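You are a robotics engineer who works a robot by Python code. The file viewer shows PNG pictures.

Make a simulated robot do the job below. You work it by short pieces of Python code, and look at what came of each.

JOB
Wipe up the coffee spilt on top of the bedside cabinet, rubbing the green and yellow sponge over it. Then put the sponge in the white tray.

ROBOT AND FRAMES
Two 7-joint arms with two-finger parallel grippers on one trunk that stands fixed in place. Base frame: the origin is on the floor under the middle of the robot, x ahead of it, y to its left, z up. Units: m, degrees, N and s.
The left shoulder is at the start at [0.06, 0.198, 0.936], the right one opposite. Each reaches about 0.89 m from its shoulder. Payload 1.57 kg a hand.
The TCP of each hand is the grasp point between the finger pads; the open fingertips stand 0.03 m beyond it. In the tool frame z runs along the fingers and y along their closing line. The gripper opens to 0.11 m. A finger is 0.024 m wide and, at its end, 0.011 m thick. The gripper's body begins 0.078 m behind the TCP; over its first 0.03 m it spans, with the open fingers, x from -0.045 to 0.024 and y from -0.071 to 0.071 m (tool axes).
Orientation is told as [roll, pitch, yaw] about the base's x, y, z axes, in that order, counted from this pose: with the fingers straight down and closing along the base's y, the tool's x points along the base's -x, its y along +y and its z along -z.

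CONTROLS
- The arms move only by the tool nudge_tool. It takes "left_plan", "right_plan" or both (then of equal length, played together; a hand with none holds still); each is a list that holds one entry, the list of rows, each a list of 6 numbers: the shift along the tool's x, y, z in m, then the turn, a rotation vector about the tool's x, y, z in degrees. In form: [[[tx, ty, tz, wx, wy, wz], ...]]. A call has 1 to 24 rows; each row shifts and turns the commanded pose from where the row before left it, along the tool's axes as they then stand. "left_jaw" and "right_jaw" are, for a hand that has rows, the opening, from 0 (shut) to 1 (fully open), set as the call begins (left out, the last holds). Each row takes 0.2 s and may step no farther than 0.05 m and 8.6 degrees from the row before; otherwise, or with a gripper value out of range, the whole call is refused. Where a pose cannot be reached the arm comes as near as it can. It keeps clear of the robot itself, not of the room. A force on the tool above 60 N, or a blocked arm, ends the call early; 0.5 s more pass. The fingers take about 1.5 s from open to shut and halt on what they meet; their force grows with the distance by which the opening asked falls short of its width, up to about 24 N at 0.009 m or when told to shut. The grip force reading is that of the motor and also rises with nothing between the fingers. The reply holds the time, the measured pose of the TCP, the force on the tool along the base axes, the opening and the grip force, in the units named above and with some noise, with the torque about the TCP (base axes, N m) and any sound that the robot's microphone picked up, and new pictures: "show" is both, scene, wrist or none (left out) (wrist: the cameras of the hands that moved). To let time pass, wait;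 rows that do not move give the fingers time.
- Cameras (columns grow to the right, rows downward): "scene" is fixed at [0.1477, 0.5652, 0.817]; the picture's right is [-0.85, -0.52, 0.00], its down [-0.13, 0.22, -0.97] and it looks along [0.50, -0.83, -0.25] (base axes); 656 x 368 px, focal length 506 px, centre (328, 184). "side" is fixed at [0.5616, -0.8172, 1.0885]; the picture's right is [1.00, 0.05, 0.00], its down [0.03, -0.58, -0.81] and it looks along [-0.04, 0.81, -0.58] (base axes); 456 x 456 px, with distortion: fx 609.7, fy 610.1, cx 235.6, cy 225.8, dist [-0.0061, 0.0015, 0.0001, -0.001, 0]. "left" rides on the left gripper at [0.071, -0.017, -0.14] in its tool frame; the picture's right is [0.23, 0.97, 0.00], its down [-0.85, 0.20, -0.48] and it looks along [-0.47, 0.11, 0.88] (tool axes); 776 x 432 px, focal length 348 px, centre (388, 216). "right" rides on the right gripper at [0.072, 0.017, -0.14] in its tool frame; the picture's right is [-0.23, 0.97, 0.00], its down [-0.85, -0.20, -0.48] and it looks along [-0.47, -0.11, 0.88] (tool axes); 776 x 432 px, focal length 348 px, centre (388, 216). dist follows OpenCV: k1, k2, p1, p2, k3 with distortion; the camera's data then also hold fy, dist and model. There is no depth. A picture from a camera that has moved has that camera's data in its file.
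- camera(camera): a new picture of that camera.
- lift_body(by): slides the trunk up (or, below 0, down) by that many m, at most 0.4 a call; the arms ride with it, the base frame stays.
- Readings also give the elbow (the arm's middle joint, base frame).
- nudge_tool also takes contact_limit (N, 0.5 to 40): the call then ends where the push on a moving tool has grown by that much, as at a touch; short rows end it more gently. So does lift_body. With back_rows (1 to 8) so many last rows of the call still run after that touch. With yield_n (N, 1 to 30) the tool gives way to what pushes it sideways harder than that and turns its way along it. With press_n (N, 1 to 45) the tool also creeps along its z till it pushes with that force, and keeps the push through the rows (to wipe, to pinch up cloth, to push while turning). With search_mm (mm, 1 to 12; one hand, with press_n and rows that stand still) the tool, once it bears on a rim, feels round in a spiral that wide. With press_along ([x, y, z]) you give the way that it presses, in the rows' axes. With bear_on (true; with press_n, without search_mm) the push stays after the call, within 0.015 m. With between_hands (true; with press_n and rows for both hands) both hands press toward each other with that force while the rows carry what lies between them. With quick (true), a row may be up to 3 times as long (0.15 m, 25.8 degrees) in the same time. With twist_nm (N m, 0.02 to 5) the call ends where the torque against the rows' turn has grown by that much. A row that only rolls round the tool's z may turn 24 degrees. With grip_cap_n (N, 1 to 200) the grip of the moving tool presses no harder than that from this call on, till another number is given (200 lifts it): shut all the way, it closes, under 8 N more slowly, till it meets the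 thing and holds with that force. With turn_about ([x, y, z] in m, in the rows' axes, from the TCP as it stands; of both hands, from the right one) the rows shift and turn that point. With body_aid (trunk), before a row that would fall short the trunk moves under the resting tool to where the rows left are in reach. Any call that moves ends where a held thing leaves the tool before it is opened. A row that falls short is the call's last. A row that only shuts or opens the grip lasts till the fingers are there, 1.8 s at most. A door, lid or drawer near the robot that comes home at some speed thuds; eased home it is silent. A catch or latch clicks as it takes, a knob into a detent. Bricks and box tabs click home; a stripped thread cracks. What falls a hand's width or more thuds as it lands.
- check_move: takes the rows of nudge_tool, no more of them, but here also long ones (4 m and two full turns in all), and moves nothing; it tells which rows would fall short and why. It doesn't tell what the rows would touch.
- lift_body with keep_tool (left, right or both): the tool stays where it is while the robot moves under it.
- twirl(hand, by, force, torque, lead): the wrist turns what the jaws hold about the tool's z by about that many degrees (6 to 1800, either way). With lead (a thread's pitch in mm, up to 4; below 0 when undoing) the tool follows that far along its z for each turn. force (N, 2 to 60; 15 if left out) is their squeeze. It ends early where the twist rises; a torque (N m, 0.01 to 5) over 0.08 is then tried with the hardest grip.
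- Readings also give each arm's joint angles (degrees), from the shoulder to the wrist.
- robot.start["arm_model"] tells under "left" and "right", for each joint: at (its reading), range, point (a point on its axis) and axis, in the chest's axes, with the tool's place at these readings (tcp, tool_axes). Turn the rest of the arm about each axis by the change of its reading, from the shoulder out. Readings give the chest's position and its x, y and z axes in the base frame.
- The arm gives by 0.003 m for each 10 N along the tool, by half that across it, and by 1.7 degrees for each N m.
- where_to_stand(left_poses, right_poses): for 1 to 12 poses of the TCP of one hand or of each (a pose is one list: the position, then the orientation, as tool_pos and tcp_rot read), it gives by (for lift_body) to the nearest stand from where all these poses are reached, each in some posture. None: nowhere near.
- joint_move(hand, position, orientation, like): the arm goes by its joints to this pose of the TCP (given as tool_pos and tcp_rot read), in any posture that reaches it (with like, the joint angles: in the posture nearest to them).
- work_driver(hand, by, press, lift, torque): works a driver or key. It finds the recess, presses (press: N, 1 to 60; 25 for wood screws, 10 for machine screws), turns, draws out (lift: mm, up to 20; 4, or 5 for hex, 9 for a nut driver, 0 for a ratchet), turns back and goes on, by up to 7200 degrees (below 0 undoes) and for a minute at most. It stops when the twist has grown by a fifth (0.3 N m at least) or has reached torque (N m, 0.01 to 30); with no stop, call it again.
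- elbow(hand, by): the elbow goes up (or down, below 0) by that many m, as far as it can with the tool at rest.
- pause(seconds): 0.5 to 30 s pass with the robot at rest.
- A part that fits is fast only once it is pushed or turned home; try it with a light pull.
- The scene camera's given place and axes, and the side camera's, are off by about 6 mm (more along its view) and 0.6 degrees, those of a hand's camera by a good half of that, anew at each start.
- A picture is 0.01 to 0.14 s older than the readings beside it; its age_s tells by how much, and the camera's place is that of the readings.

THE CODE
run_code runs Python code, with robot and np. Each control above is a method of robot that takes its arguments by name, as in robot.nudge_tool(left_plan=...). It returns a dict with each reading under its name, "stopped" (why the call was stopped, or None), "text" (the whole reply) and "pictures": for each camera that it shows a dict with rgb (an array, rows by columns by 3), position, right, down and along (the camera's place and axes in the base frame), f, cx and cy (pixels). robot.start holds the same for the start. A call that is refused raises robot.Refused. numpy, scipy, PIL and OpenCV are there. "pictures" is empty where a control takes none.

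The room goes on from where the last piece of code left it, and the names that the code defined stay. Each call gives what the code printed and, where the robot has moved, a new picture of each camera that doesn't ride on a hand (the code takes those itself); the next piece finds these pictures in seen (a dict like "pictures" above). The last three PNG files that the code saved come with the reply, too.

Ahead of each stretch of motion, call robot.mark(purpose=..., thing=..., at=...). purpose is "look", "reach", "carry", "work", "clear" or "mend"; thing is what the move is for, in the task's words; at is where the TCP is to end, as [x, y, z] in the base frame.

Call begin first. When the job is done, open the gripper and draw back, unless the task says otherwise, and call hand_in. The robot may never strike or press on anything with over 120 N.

Request:
begin()

```text
The code runs in /workdir/runs/start0.
t: 0.0
left_tool_pos: [0.5085, 0.142, 0.7195]
left_tcp_rot: [0.1, 0.2, -0.1]
left_ft_force: [-0.8, 0.4, -0.5]
left_moment: [0.01, -0.01, 0.01]
left_opening: 0.11
left_finger_force: 0.1
left_joint angles: [-17.0, 34.5, -11.3, 104.8, -19.2, 45.5, 21.5]
left_elbow: [0.2579, 0.2267, 1.1748]
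right_tool_pos: [0.4776, -0.2896, 0.6938]
right_tcp_rot: [0.0, 0.1, 0.0]
right_ft_force: [-0.5, 0.4, -0.4]
right_moment: [-0.03, 0.01, 0.0]
right_opening: 0.1098
right_finger_force: 0.1
right_joint angles: [-5.4, 28.9, -19.9, 110.4, -16.2, 39.0, 0.5]
right_elbow: [0.2372, -0.2804, 1.1757]
trunk travel left (down, up): [-0.384, 0.206]
chest position: [0.0013, -0.0006, 0.9359]
chest axes: [[1.0, -0.0002, -0.0019], [0.0002, 1.0, 0.0003], [0.0019, -0.0003, 1.0]]
at 0 s; pictures: scene, side
```

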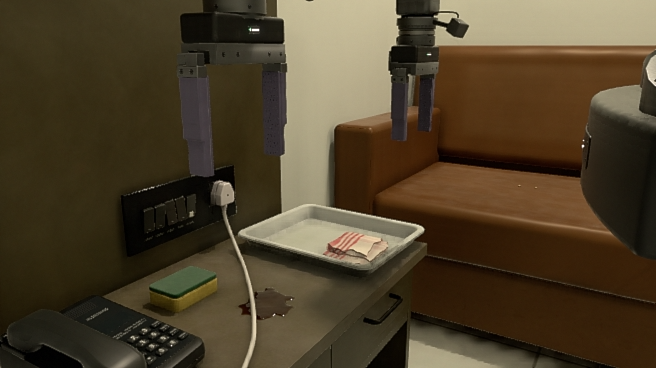

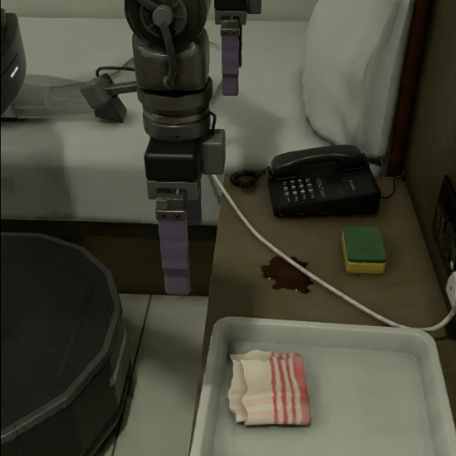

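```python
from PIL import Image
import cv2
print(robot.start.keys())
P={}
for c in ['scene','side','left','right']:
    r=robot.camera(camera=c)
    P[c]=r['pictures'][c]
    print(c,{k:v for k,v in P[c].items() if k!='rgb'})
def sv(p,name,s=2,box=None):
    im=Image.fromarray(p['rgb'] if isinstance(p,dict) else p)
    if box: im=im.crop(box)
    im=im.resize((int(im.width*s),int(im.height*s)),Image.LANCZOS); im.save(name)
sv(P['left'],'left.png');sv(P['right'],'right.png');sv(P['scene'],'scene.png')
print(robot.start['arm_model'])
```

```text
dict_keys(['stopped', 'text', 't', 'left_tool_pos', 'left_tcp_rot', 'left_ft_force', 'left_moment', 'left_opening', 'left_finger_force', 'left_joint angles', 'left_elbow', 'right_tool_pos', 'right_tcp_rot', 'right_ft_force', 'right_moment', 'right_opening', 'right_finger_force', 'right_joint angles', 'right_elbow', 'trunk travel left (down, up)', 'chest position', 'chest axes', 'pictures', 'arm_model'])
scene {'position': array([0.1477, 0.5652, 0.817 ]), 'right': array([-0.8535, -0.5211,  0.    ]), 'down': array([-0.132 ,  0.2162, -0.9674]), 'along': array([ 0.5041, -0.8257, -0.2533]), 'f': 505.5, 'cx': 328.0, 'cy': 184.0, 'age_s': 0.106}
side {'position': array([ 0.5616, -0.8172,  1.0885]), 'right': array([0.9989, 0.046 , 0.    ]), 'down': array([ 0.0269, -0.5843, -0.8111]), 'along': array([-0.0373,  0.8103, -0.5849]), 'f': 609.7, 'cx': 235.6, 'cy': 225.8, 'fy': 610.1, 'dist': array([-0.0061,  0.0015,  0.0001, -0.001 ,  0.    ]), 'model': 'radial', 'age_s': 0.057}
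left {'position': array([0.4368, 0.1262, 0.8596]), 'right': array([-0.2277,  0.9737,  0.    ]), 'down': array([0.8554, 0.2001, 0.4778]), 'along': array([ 0.4653,  0.1088, -0.8785]), 'f': 348.3, 'cx': 388.0, 'cy': 216.0, 'age_s': 0.035}
right {'position': array([ 0.4062, -0.2731,  0.8338]), 'right': array([ 0.2276,  0.9738, -0.    ]), 'down': array([ 0.8558, -0.2   ,  0.4771]), 'along': array([ 0.4646, -0.1086, -0.8789]), 'f': 348.3, 'cx': 388.0, 'cy': 216.0, 'age_s': 0.05}
{'left': {'at': [-17.01, 34.48, -11.26, 104.83, -19.16, 45.49, 21.52], 'range': [[-129.0, 129.0], [-84.0, 118.0], [-147.0, 147.0], [2.0, 147.0], [-164.0, 164.0], [-81.0, 81.0], [-172.0, 172.0]], 'point': [[0.0585, 0.1437, -0.1503], [0.0582, 0.1987, 0.0003], [0.1081, 0.2105, 0.0772], [0.2544, 0.2294, 0.2385], [0.3522, 0.2036, 0.1879], [0.5038, 0.1439, 0.0287], [0.504, 0.1439, -0.0413]], 'axis': [[-0.0018, 0.3432, 0.9393], [0.2932, 0.8982, -0.3276], [-0.5397, -0.1274, -0.8322], [0.1334, 0.963, -0.234], [-0.6654, 0.262, 0.699], [0.3671, 0.9302, 0.0007], [-0.0029, 0.0003, 1.0]], 'slides': [False, False, False, False, False, False, False], 'tcp': [0.5045, 0.1438, -0.2143], 'tool_axes': [[-1.0, 0.0002, -0.0029], [0.0002, 1.0, -0.0003], [0.0029, -0.0003, -1.0]]}, 'right': {'at': [-5.36, 28.88, -19.9, 110.42, -16.23, 39.02, 0.49], 'range': [[-129.0, 129.0], [-84.0, 118.0], [-147.0, 147.0], [2.0, 147.0], [-164.0, 164.0], [-81.0, 81.0], [-172.0, 172.0]], 'point': [[0.0585, -0.1432, -0.1502], [0.0582, -0.1981, 0.0004], [0.1025, -0.2219, 0.078], [0.2365, -0.2807, 0.2403], [0.3312, -0.29, 0.1791], [0.4751, -0.2889, 0.0025], [0.4753, -0.2889, -0.0675]], 'axis': [[0.0018, 0.3426, -0.9395], [-0.0941, 0.9354, 0.3409], [0.4792, -0.2576, 0.8391], [0.2085, 0.962, 0.1762], [0.6318, 0.005, -0.7751], [-0.0084, 1.0, -0.0004],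 [0.0029, -0.0004, -1.0]], 'slides': [False, False, False, False, False, False, False], 'tcp': [0.4758, -0.289, -0.2405], 'tool_axes': [[-1.0, 0.0002, -0.0029], [0.0002, 1.0, -0.0004], [0.0029, -0.0004, -1.0]]}}
at 0 s; pictures: left.png, right.png, scene.png
```

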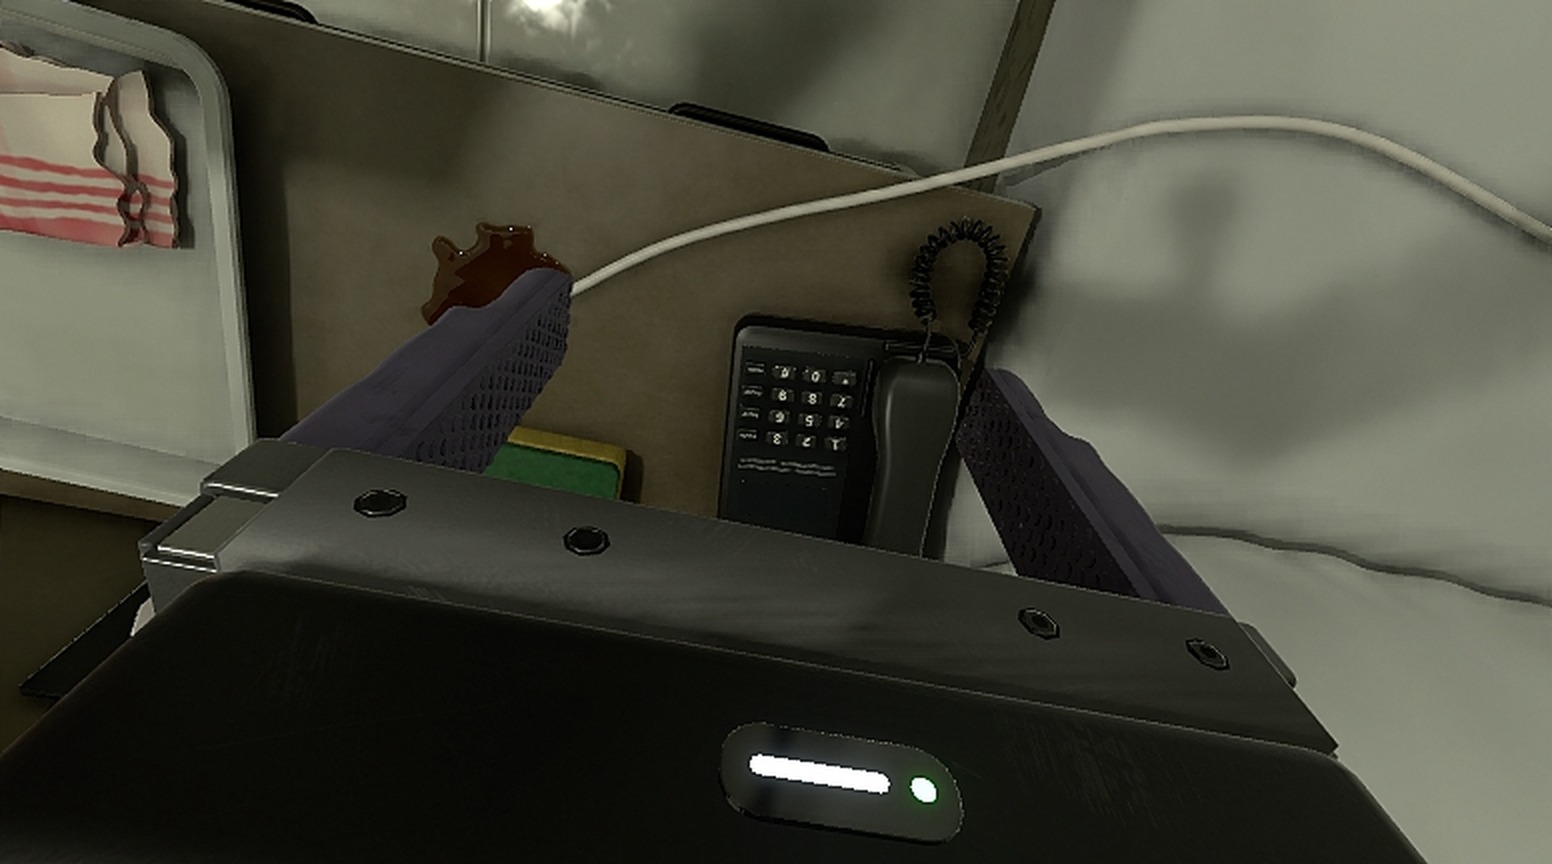

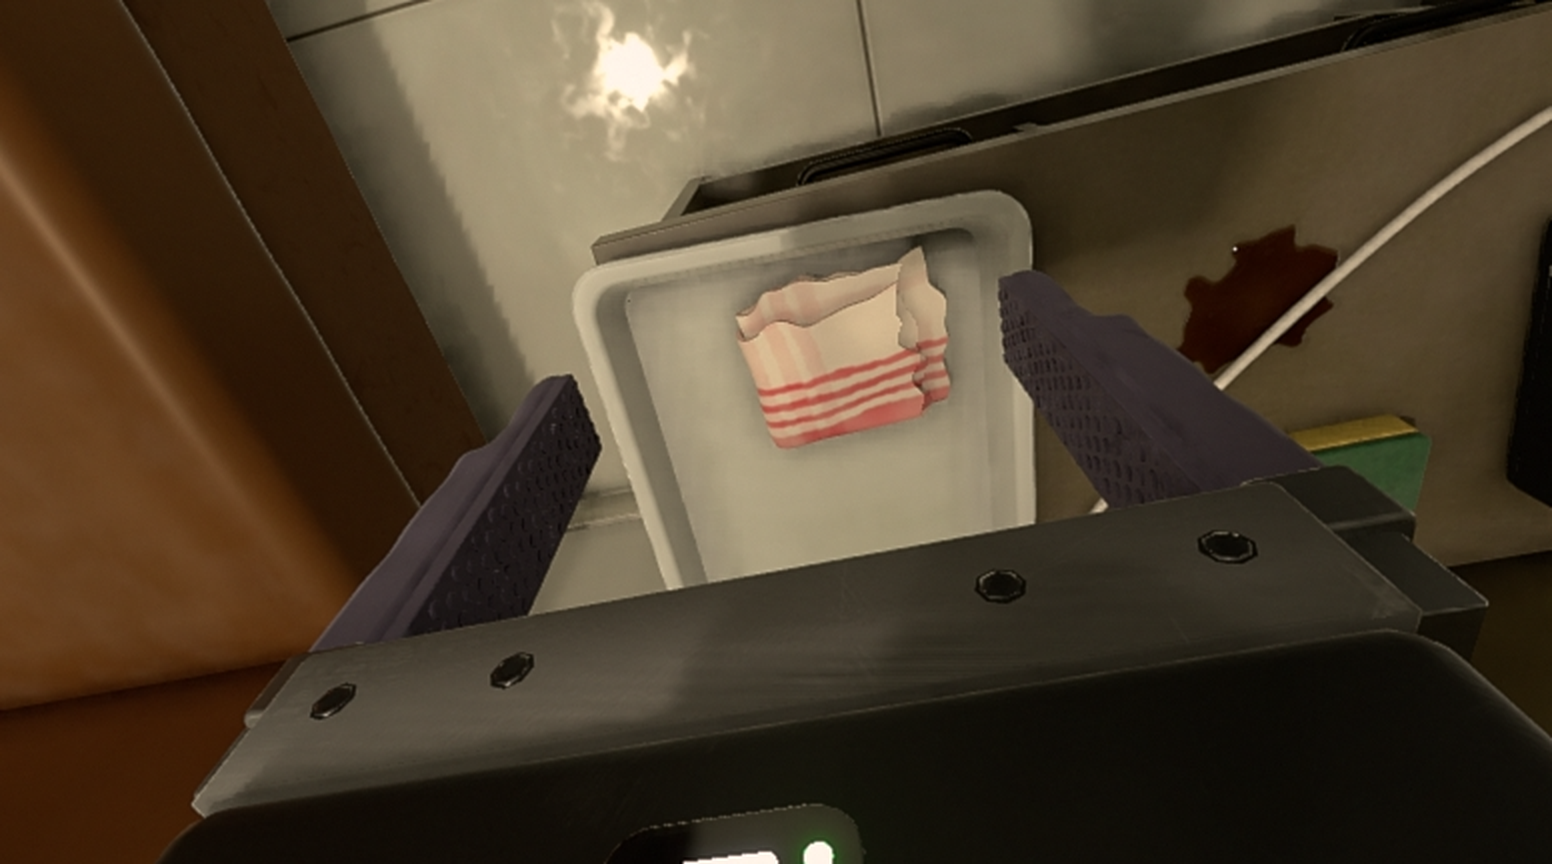

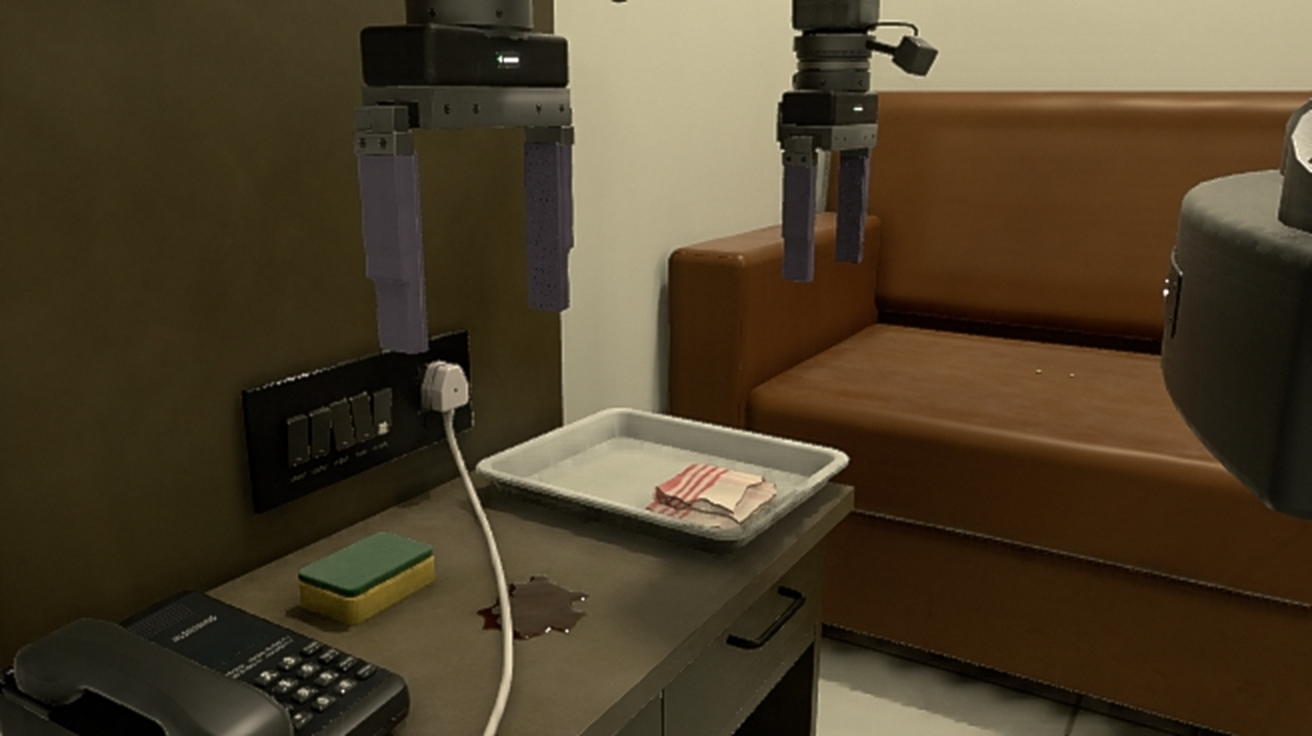

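```python
sv(P['side'],'side.png',3)
sv(P['side'],'side_c.png',6,(200,160,456,350))
sv(P['scene'],'scene_c.png',6,(120,170,340,368))
```

```text
at 0 s; pictures: side.png, side_c.png, scene_c.png
```

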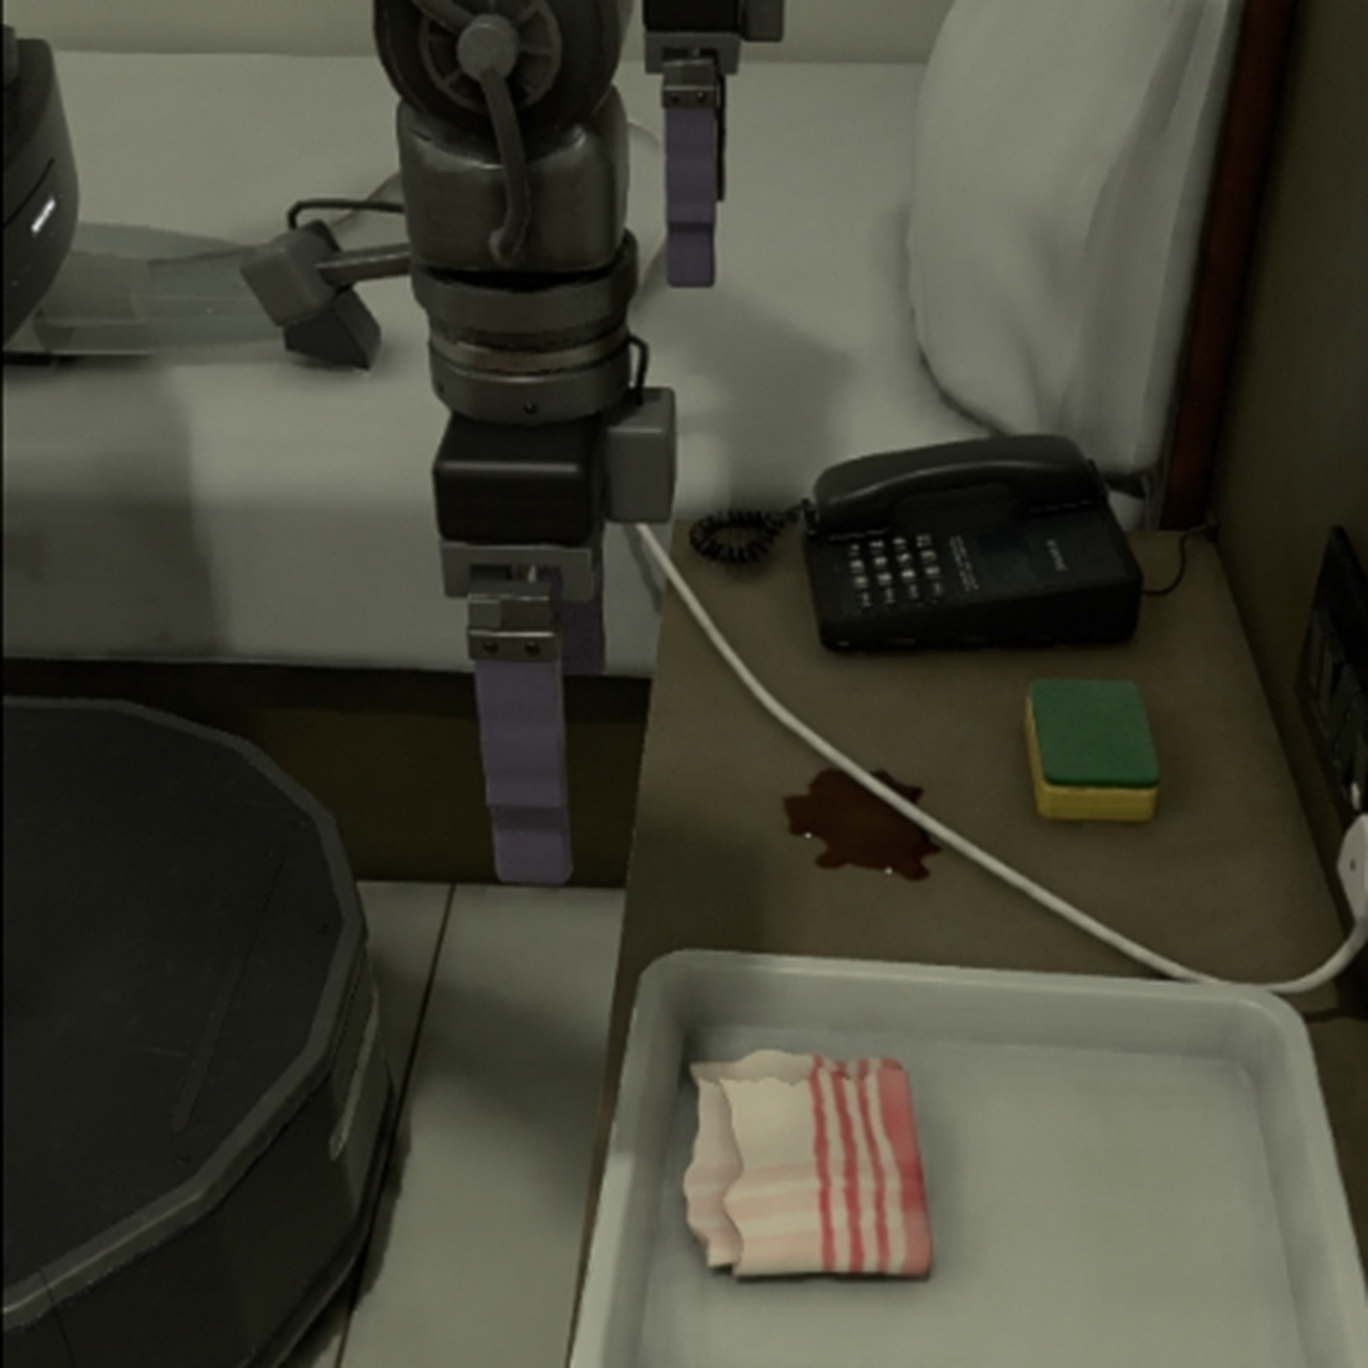

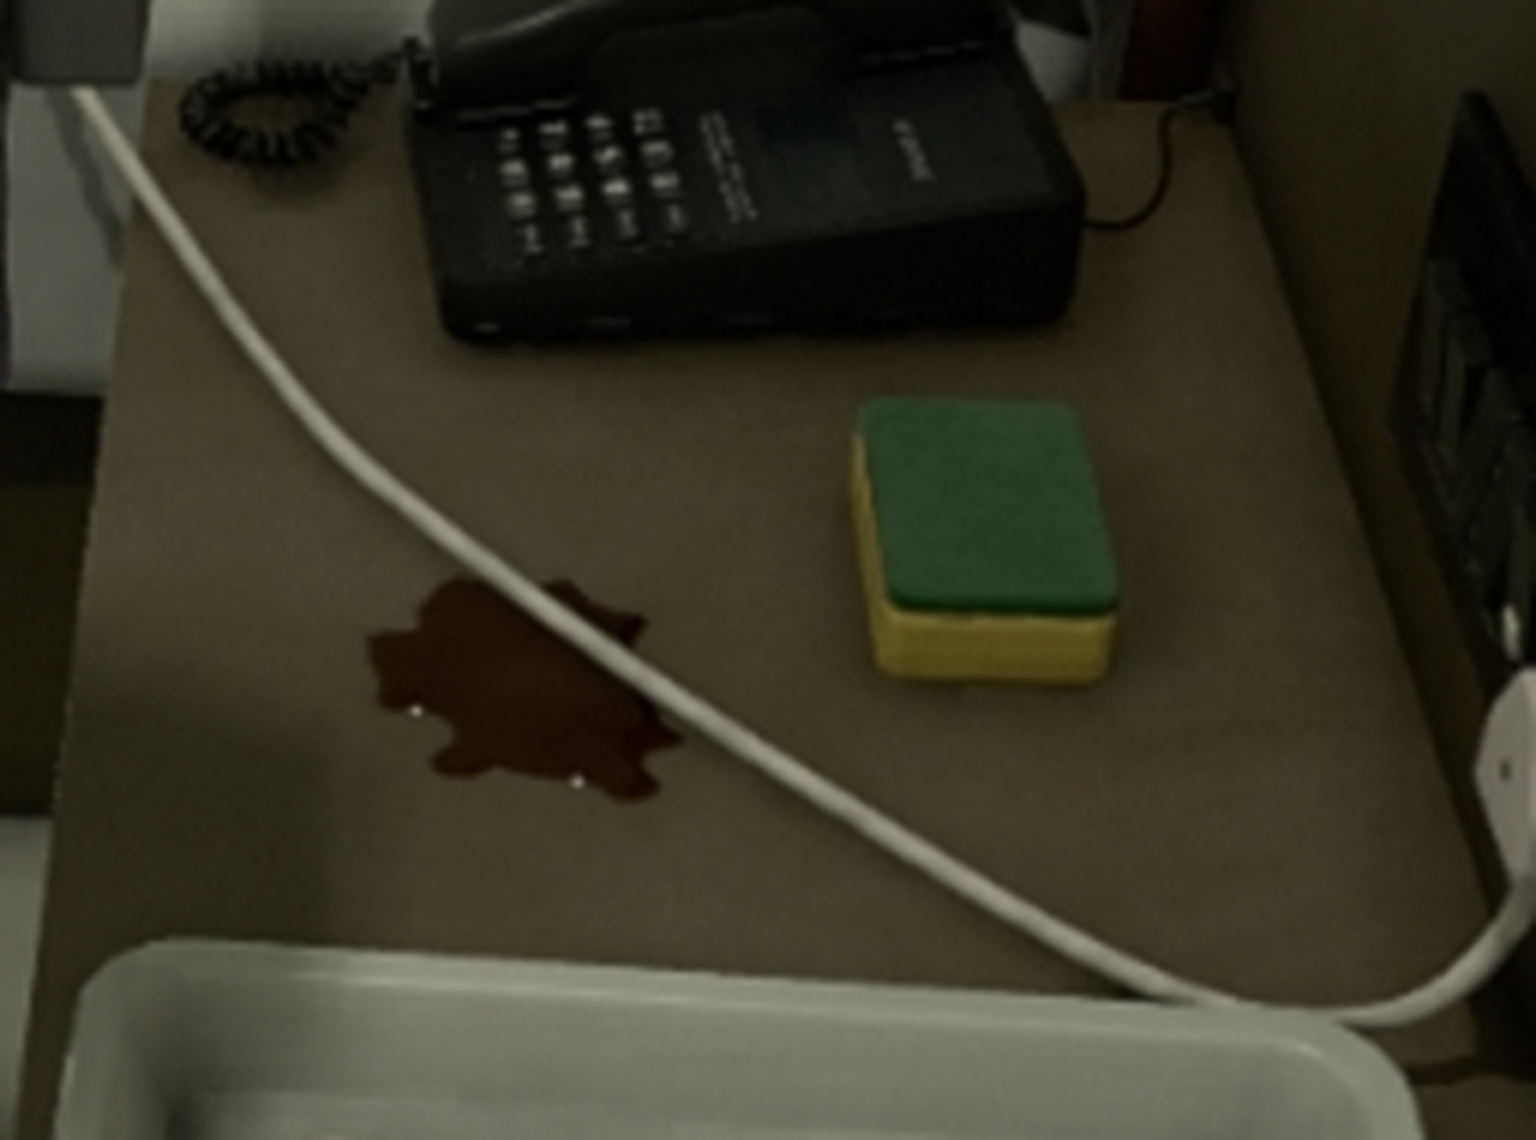

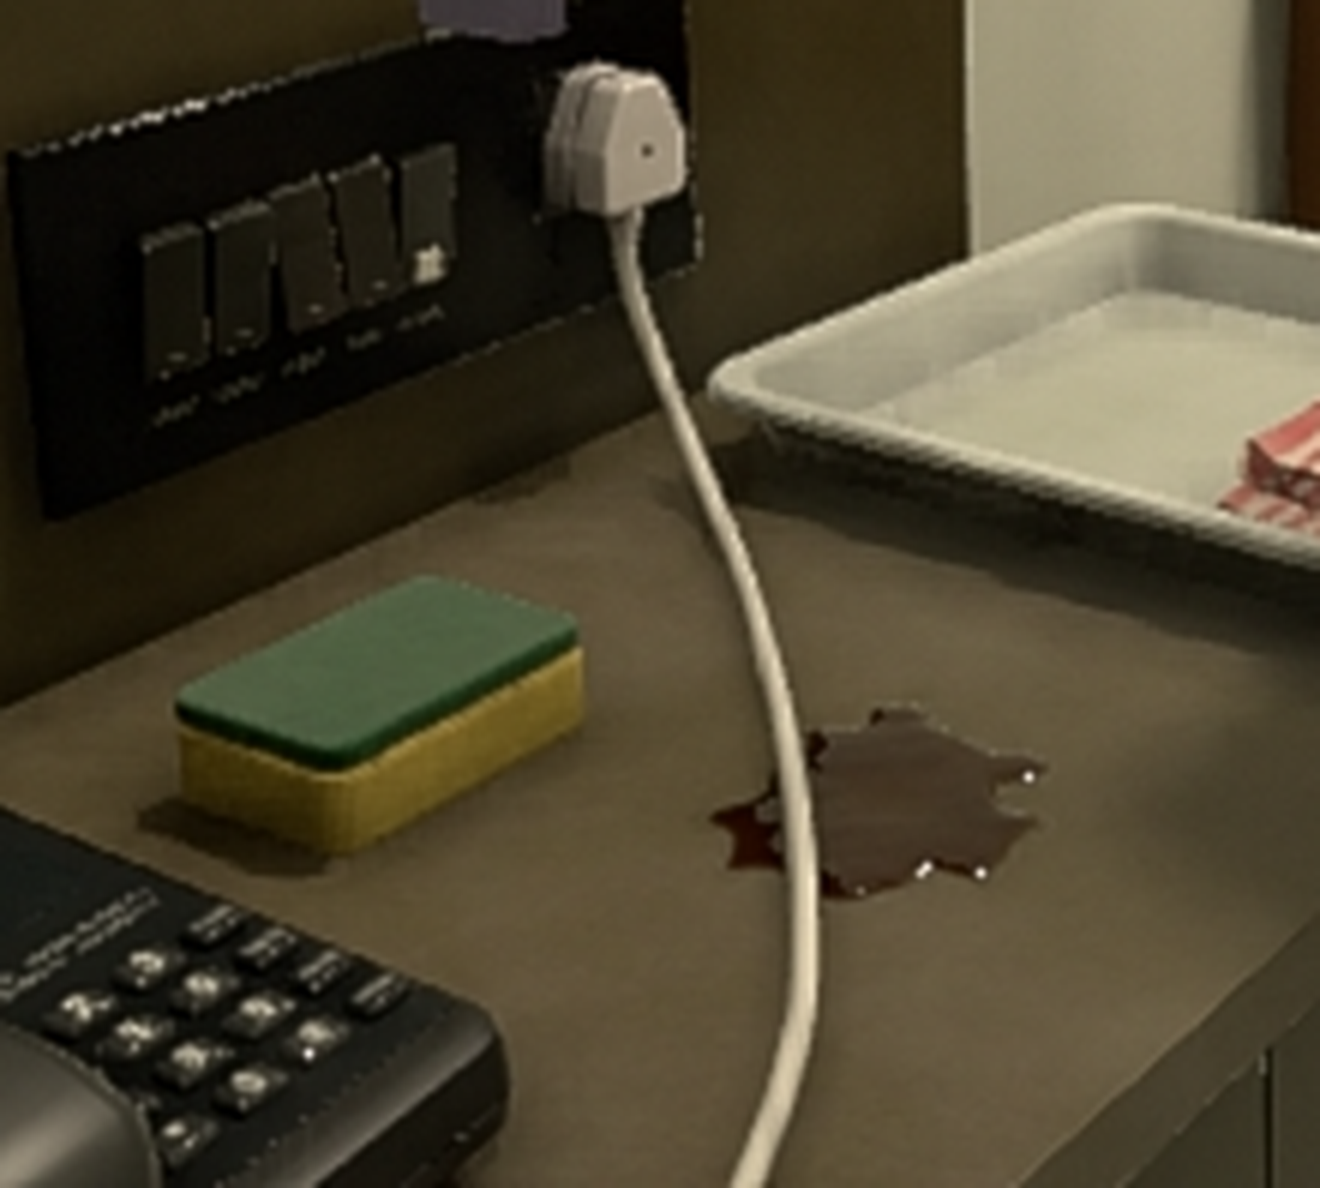

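```python
def ray(p,u,v):
    fx=p['f'];fy=p.get('fy',fx)
    x=(u-p['cx'])/fx;y=(v-p['cy'])/fy
    if 'dist' in p:
        K=np.array([[fx,0,p['cx']],[0,fy,p['cy']],[0,0,1]])
        x,y=cv2.undistortPoints(np.array([[[u,v]]],float),K,np.array(p['dist']))[0,0]
    d=np.array(p['along'])+x*np.array(p['right'])+y*np.array(p['down'])
    return np.array(p['position']),d/np.linalg.norm(d)
def proj(p,X):
    X=np.atleast_2d(X)-p['position']
    z=X@p['along'];x=X@p['right']/z;y=X@p['down']/z
    if 'dist' in p:
        k1,k2,p1,p2,k3=p['dist'];r2=x*x+y*y;k=1+k1*r2+k2*r2*r2
        x,y=x*k+2*p1*x*y+p2*(r2+2*x*x),y*k+p1*(r2+2*y*y)+2*p2*x*y
    return np.stack([p['cx']+p['f']*x,p['cy']+p.get('fy',p['f'])*y],1)
def tri(obs):
    A=np.zeros((3,3));b=np.zeros(3);R=[ray(*o) for o in obs]
    for o,d in R:
        M=np.eye(3)-np.outer(d,d);A+=M;b+=M@o
    X=np.linalg.solve(A,b)
    return X,[round(float(np.linalg.norm(np.cross(X-o,d))),4) for o,d in R]
def onz(p,u,v,z):
    o,d=ray(p,u,v);return o+d*(z-o[2])/d[2]
np.set_printoptions(precision=4,suppress=True)
S=lambda u,v:(P['side'],200+u/6,160+v/6)
C=lambda u,v:(P['scene'],120+u/6,170+v/6)
L=lambda u,v:(P['left'],u/2,v/2)
Rr=lambda u,v:(P['right'],u/2,v/2)
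print('sponge -x,-y top',tri([S(888,600),C(583,618)]))
print('sponge +x,-y top',tri([S(1122,600),C(425,570)]))
print('sponge +x,+y top',tri([S(1072,402),C(168,700)]))
print('sponge -x,+y top',tri([S(858,397),C(335,760),L(622,463),Rr(1430,430)]))
print('spill a',tri([S(368,638),C(985,880),L(532,226),Rr(1295,227)]))
print('spill b',tri([S(645,617),C(710,818),Rr(1298,346)]))
print('spill c',tri([S(440,770),C(1045,768),L(436,240),Rr(1190,280)]))
sv(P['left'],'left_c.png',5,(180,60,400,260));sv(P['right'],'right_c.png',5,(530,40,776,280))
```

```text
sponge -x,-y top (array([ 0.717 , -0.0148,  0.4499]), [0.0057, 0.0057])
sponge +x,-y top (array([ 0.7805, -0.0142,  0.4509]), [0.0043, 0.0043])
sponge +x,+y top (array([0.7795, 0.0802, 0.4497]), [0.0033, 0.0033])
sponge -x,+y top (array([0.7098, 0.0815, 0.4472]), [0.0044, 0.0085, 0.0061, 0.0057])
spill a (array([0.5663, 0.0005, 0.4181]), [0.0045, 0.0061, 0.003, 0.0047])
spill b (array([0.6478, 0.0134, 0.4178]), [0.0036, 0.0066, 0.0061])
spill c (array([ 0.5871, -0.057 ,  0.4185]), [0.0037, 0.0067, 0.0018, 0.0062])
at 0 s; pictures: left_c.png, right_c.png
```

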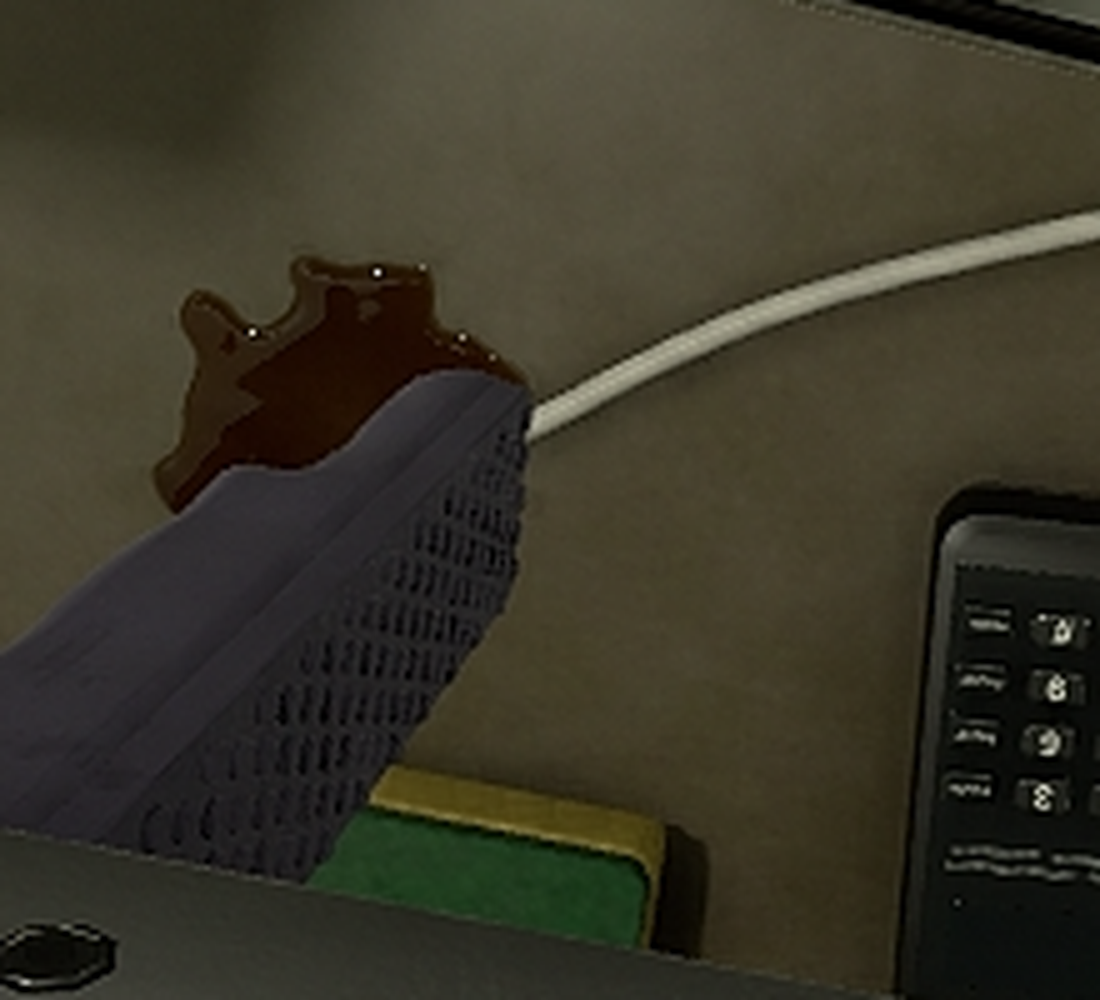

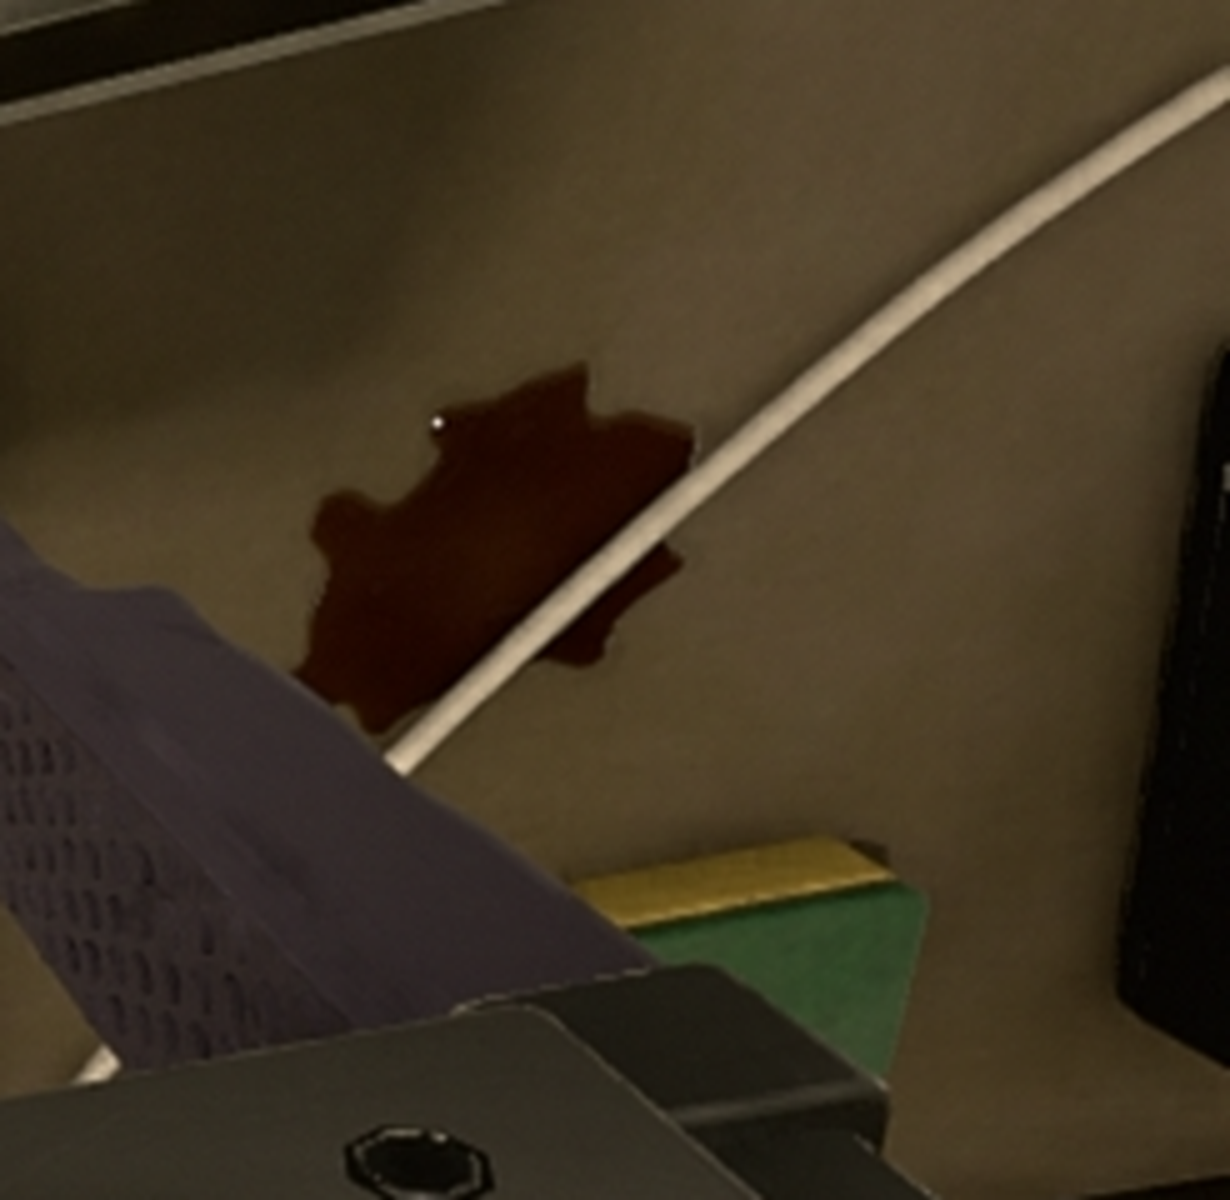

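```python
from scipy.optimize import least_squares
from scipy.spatial.transform import Rotation as Rot
# observations in original px (pixel-edge convention)
s=lambda u,v:('side',200+u/6,160+v/6)
s3=lambda u,v:('side',u/3,v/3)
c=lambda u,v:('scene',120+u/6,170+v/6)
c2=lambda u,v:('scene',u/2,v/2)
l5=lambda u,v:('left',180+u/5,60+v/5)
r5=lambda u,v:('right',530+u/5,40+v/5)
l2=lambda u,v:('left',u/2,v/2)
r2=lambda u,v:('right',u/2,v/2)
OBS={
'a':([s(366,636),c(988,882),l5(430,265),r5(586,362)],True),
'b':([s(647,617),c(708,818),r5(600,664)],True),
'b2':([s(560,578),c(728,866),r5(684,564)],True),
'c':([s(434,770),c(1048,768),l5(190,292),r5(325,494)],True),
'd':([s(650,800),c(890,705),l5(152,478)],True),
'e':([s(686,738),c(812,733),r5(372,734)],True),
'f':([s(382,708),c(1040,822),l5(298,256),r5(436,410)],True),
'sp1':([s(863,402),c(335,757),l5(645,866),r5(922,897)],False),
'sp2':([s(893,596),c(578,620)],False),
'sp3':([s(1115,597),c(425,575)],False),
'sp4':([s(1068,406),c(177,700)],False),
'corner':([s3(671,519),l2(1037,207)],True),
'corner2':([c2(853,487),r2(592,246)],True),
'key5':([s(607,156),c(137,1030),l2(812,420)],False),
}
cams=['scene','side','left','right']
def adj(p,x):
    q=dict(p);Rm=Rot.from_rotvec(x[3:]).as_matrix()
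    q['position']=p['position']+x[:3]
    for k in['right','down','along']:q[k]=Rm@p[k]
    return q
names=[n for n in OBS if n!='key5']
X0=[tri([(P[o[0]],o[1],o[2]) for o in OBS[n][0]])[0] for n in names]
def res(x):
    out=[];Q={}
    for i,cn in enumerate(cams):
        k=1 if i<2 else .55
        Q[cn]=adj(P[cn],x[6*i:6*i+6]);out+=list(x[6*i:6*i+3]/(.005*k))+list(x[6*i+3:6*i+6]/np.radians(.45*k))
    Xs=x[25:].reshape(-1,3)
    for n,X in zip(names,Xs):
        for cn,u,v in OBS[n][0]: out+=list((proj(Q[cn],X)[0]-[u,v])/.7)
        if OBS[n][1]: out.append((X[2]-x[24])/.0005)
    return np.array(out)
sol=least_squares(res,np.r_[np.zeros(24),.418,np.ravel(X0)],loss='soft_l1')
x=sol.x;CA={cn:x[6*i:6*i+6] for i,cn in enumerate(cams)}
Q={cn:adj(P[cn],CA[cn]) for cn in cams}
for cn in cams:print(cn,CA[cn][:3],np.degrees(CA[cn][3:]))
ZT=x[24];print(ZT,sol.cost)
for n,X in zip(names,x[25:].reshape(-1,3)):print(n,X)
def top(p,z,xr=(.44,.94),yr=(-.45,.35),res=.001):
    xs=np.arange(xr[0],xr[1],res);ys=np.arange(yr[1],yr[0],-res)
    XX,YY=np.meshgrid(xs,ys);uv=proj(p,np.stack([XX.ravel(),YY.ravel(),np.full(XX.size,z)],1))-.5
    im=cv2.remap(p['rgb'],uv[:,0].reshape(XX.shape).astype('f4'),uv[:,1].reshape(XX.shape).astype('f4'),cv2.INTER_CUBIC)
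    im=np.clip(im*1.4,0,255).astype('u1')
    for gx in np.arange(np.ceil(xr[0]*20)/20,xr[1],.05):
        for gy in np.arange(np.ceil(yr[0]*20)/20,yr[1],.05):
            cv2.circle(im,(int(round((gx-xr[0])/res)),int(round((yr[1]-gy)/res))),1,(0,255,255),-1)
        cv2.putText(im,'%.2f'%gx,(int((gx-xr[0])/res)-14,12),0,.35,(0,255,255))
    for gy in np.arange(np.ceil(yr[0]*20)/20,yr[1],.05):cv2.putText(im,'%.2f'%gy,(0,int((yr[1]-gy)/res)),0,.35,(0,255,255))
    return im
Image.fromarray(np.hstack([top(Q[cn],ZT) for cn in cams])).save('top.png')
```

```text
scene [-0.0012 -0.0003 -0.0033] [ 0.1496  0.3178 -0.4752]
side [-0.0017  0.0015 -0.0005] [-0.0678  0.1741  0.0217]
left [-0.0013  0.0007  0.0036] [ 0.0742 -0.0165  0.0111]
right [ 0.003  -0.0011 -0.0013] [-0.2995 -0.0624 -0.006 ]
0.414759041851343 16.722608719742798
a [ 0.564  -0.001   0.4147]
b [0.6449 0.0112 0.4148]
b2 [0.6217 0.0285 0.4148]
c [ 0.5836 -0.059   0.4149]
d [ 0.6416 -0.0691  0.4148]
e [ 0.6528 -0.0431  0.4146]
f [ 0.5688 -0.0335  0.4147]
sp1 [0.7109 0.0775 0.4449]
sp2 [ 0.7112 -0.0142  0.4456]
sp3 [ 0.7718 -0.0138  0.446 ]
sp4 [0.7713 0.0768 0.4452]
corner [0.4805 0.3053 0.4148]
corner2 [ 0.4828 -0.4063  0.4147]
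at 0 s; pictures: top.png
```

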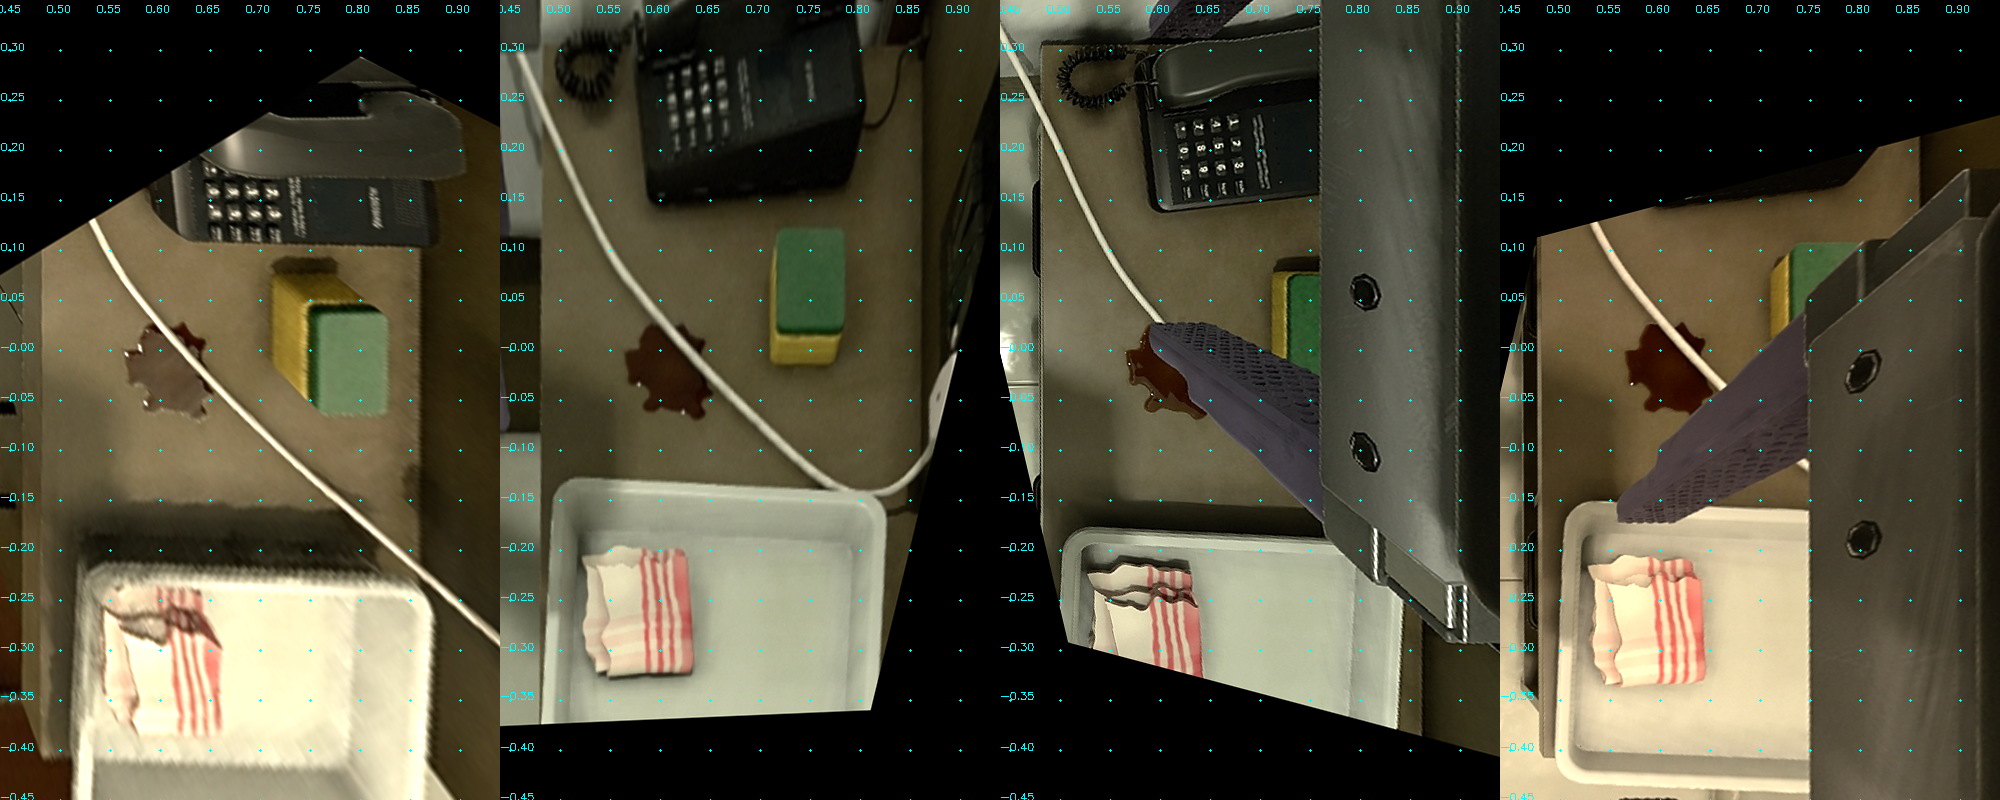

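```python
from scipy.ndimage import map_coordinates
from scipy.interpolate import splprep,splev
def refine(p,pts,n=60,w=4):
    pts=np.array(pts,float);tck,_=splprep(pts.T,s=0,k=min(3,len(pts)-1));t=np.linspace(0,1,n)
    cpt=np.array(splev(t,tck)).T;d=np.array(splev(t,tck,der=1)).T;d/=np.linalg.norm(d,axis=1)[:,None];nr=d[:,::-1]*[1,-1]
    g=p['rgb'].astype(float)[...,1:].mean(2);out=[];ws=[]
    a=np.linspace(-w-2,w+2,81)
    for q,nn in zip(cpt,nr):
        xy=q+a[:,None]*nn-.5;v=map_coordinates(g,[xy[:,1],xy[:,0]],order=1)
        th=(v.max()+max(v[:10].mean(),v[-10:].mean()))/2;m=v>th
        out.append(q+a[m].mean()*nn if m.any() else q);ws.append(m.sum()*(a[1]-a[0]))
    return np.array(out),np.array(ws)
cl={}
cl['side']=refine(P['side'],[s(*q)[1:] for q in[(85,100),(200,270),(340,445),(540,605),(760,750),(1000,910),(1150,985),(1350,1018),(1450,995),(1520,910)]])
cl['scene']=refine(P['scene'],[c(*q)[1:] for q in[(752,1180),(803,1000),(797,800),(755,610),(690,440),(635,300),(622,225)]])
cl['left']=refine(P['left'],[l2(*q)[1:] for q in[(580,285),(660,248),(760,220),(900,190),(1000,166),(1130,132),(1260,122),(1380,145),(1540,232)]])
cl['right']=refine(P['right'],[r5(*q)[1:] for q in[(1225,82),(1000,232),(800,397),(600,575),(405,757)]])
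def dist_to_poly(uv,poly):
    a=poly[:-1];b=poly[1:];ab=b-a
    t=np.clip(((uv[:,None]-a)*ab).sum(2)/(ab*ab).sum(1),0,1)
    return np.linalg.norm(uv[:,None]-(a+t[...,None]*ab),axis=2).min(1)
zs=np.arange(.40,.56,.0005)
for (u,v),w in list(zip(*cl['side']))[::2]:
    Xs=np.array([onz(Q['side'],u,v,z) for z in zs]);o=''
    for cn in['scene','left','right']:
        d=dist_to_poly(proj(Q[cn],Xs),cl[cn][0]);i=d.argmin()
        o+=' %s %s'%(cn,Xs[i]) if d[i]<.6 else ' %s -'%cn
    print(o,round(w*((Xs[40]-Q['side']['position'])@Q['side']['along'])/610,4))
sv(P['side'],'side_bed.png',5,(0,0,260,200))
```

```text
scene - left [0.4645 0.2628 0.4325] right - 0.006
 scene - left [0.4773 0.2403 0.426 ] right - 0.0071
 scene - left [0.4903 0.2155 0.4215] right - 0.0054
 scene - left [0.5035 0.188  0.4195] right - 0.0062
 scene - left [0.5165 0.1581 0.42  ] right - 0.0055
 scene [0.5294 0.1287 0.4215] left [0.5293 0.1316 0.4195] right - 0.0054
 scene [0.5421 0.1052 0.42  ] left [0.5421 0.1073 0.4185] right [0.5418 0.121  0.4085] 0.0056
 scene [0.5555 0.0829 0.4195] left [0.5555 0.0843 0.4185] right [ 0.556  -0.0172  0.494 ] 0.0061
 scene [0.5698 0.0625 0.42  ] left [0.5698 0.0638 0.419 ] right [0.5693 0.0204 0.452 ] 0.0057
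 scene [0.5843 0.0443 0.42  ] left [0.5843 0.0456 0.419 ] right [0.5837 0.0231 0.4365] 0.0059
 scene [0.5987 0.0266 0.4205] left - right [0.5976 0.0039 0.4385] 0.0058
 scene [0.6127 0.0111 0.4195] left - right [0.6123 0.0036 0.4255] 0.0049
 scene [ 0.6267 -0.0047  0.4195] left - right [ 0.6263 -0.0095  0.4235] 0.0059
 scene [ 0.6406 -0.0189  0.419 ] left - right [ 0.6411 -0.0136  0.4145] 0.0056
 scene [ 0.6541 -0.0338  0.4195] left - right [ 0.6544 -0.0315  0.4175] 0.0055
 scene [ 0.6676 -0.0469  0.419 ] left - right - 0.006
 scene [ 0.6808 -0.0604  0.4195] left - right - 0.0056
 scene [ 0.694  -0.0728  0.4195] left - right - 0.0056
 scene [ 0.7066 -0.0852  0.419 ] left - right - 0.0055
 scene [ 0.7192 -0.0971  0.419 ] left - right - 0.0057
 scene [ 0.7317 -0.1082  0.4185] left - right - 0.0056
 scene [ 0.7441 -0.1193  0.419 ] left - right - 0.0056
 scene [ 0.7564 -0.1299  0.42  ] left - right - 0.0053
 scene [ 0.7666 -0.1427  0.4105] left - right - 0.0007
 scene [ 0.7811 -0.1502  0.42  ] left - right - 0.0023
 scene [ 0.7941 -0.16    0.423 ] left - right - 0.0018
 scene [ 0.8073 -0.1692  0.4305] left - right - 0.0011
 scene [ 0.8183 -0.1713  0.4475] left - right - 0.0059
 scene [ 0.8272 -0.1746  0.461 ] left - right - 0.0062
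 scene [ 0.8332 -0.1746  0.475 ] left - right - 0.0056
at 0 s; pictures: side_bed.png
```

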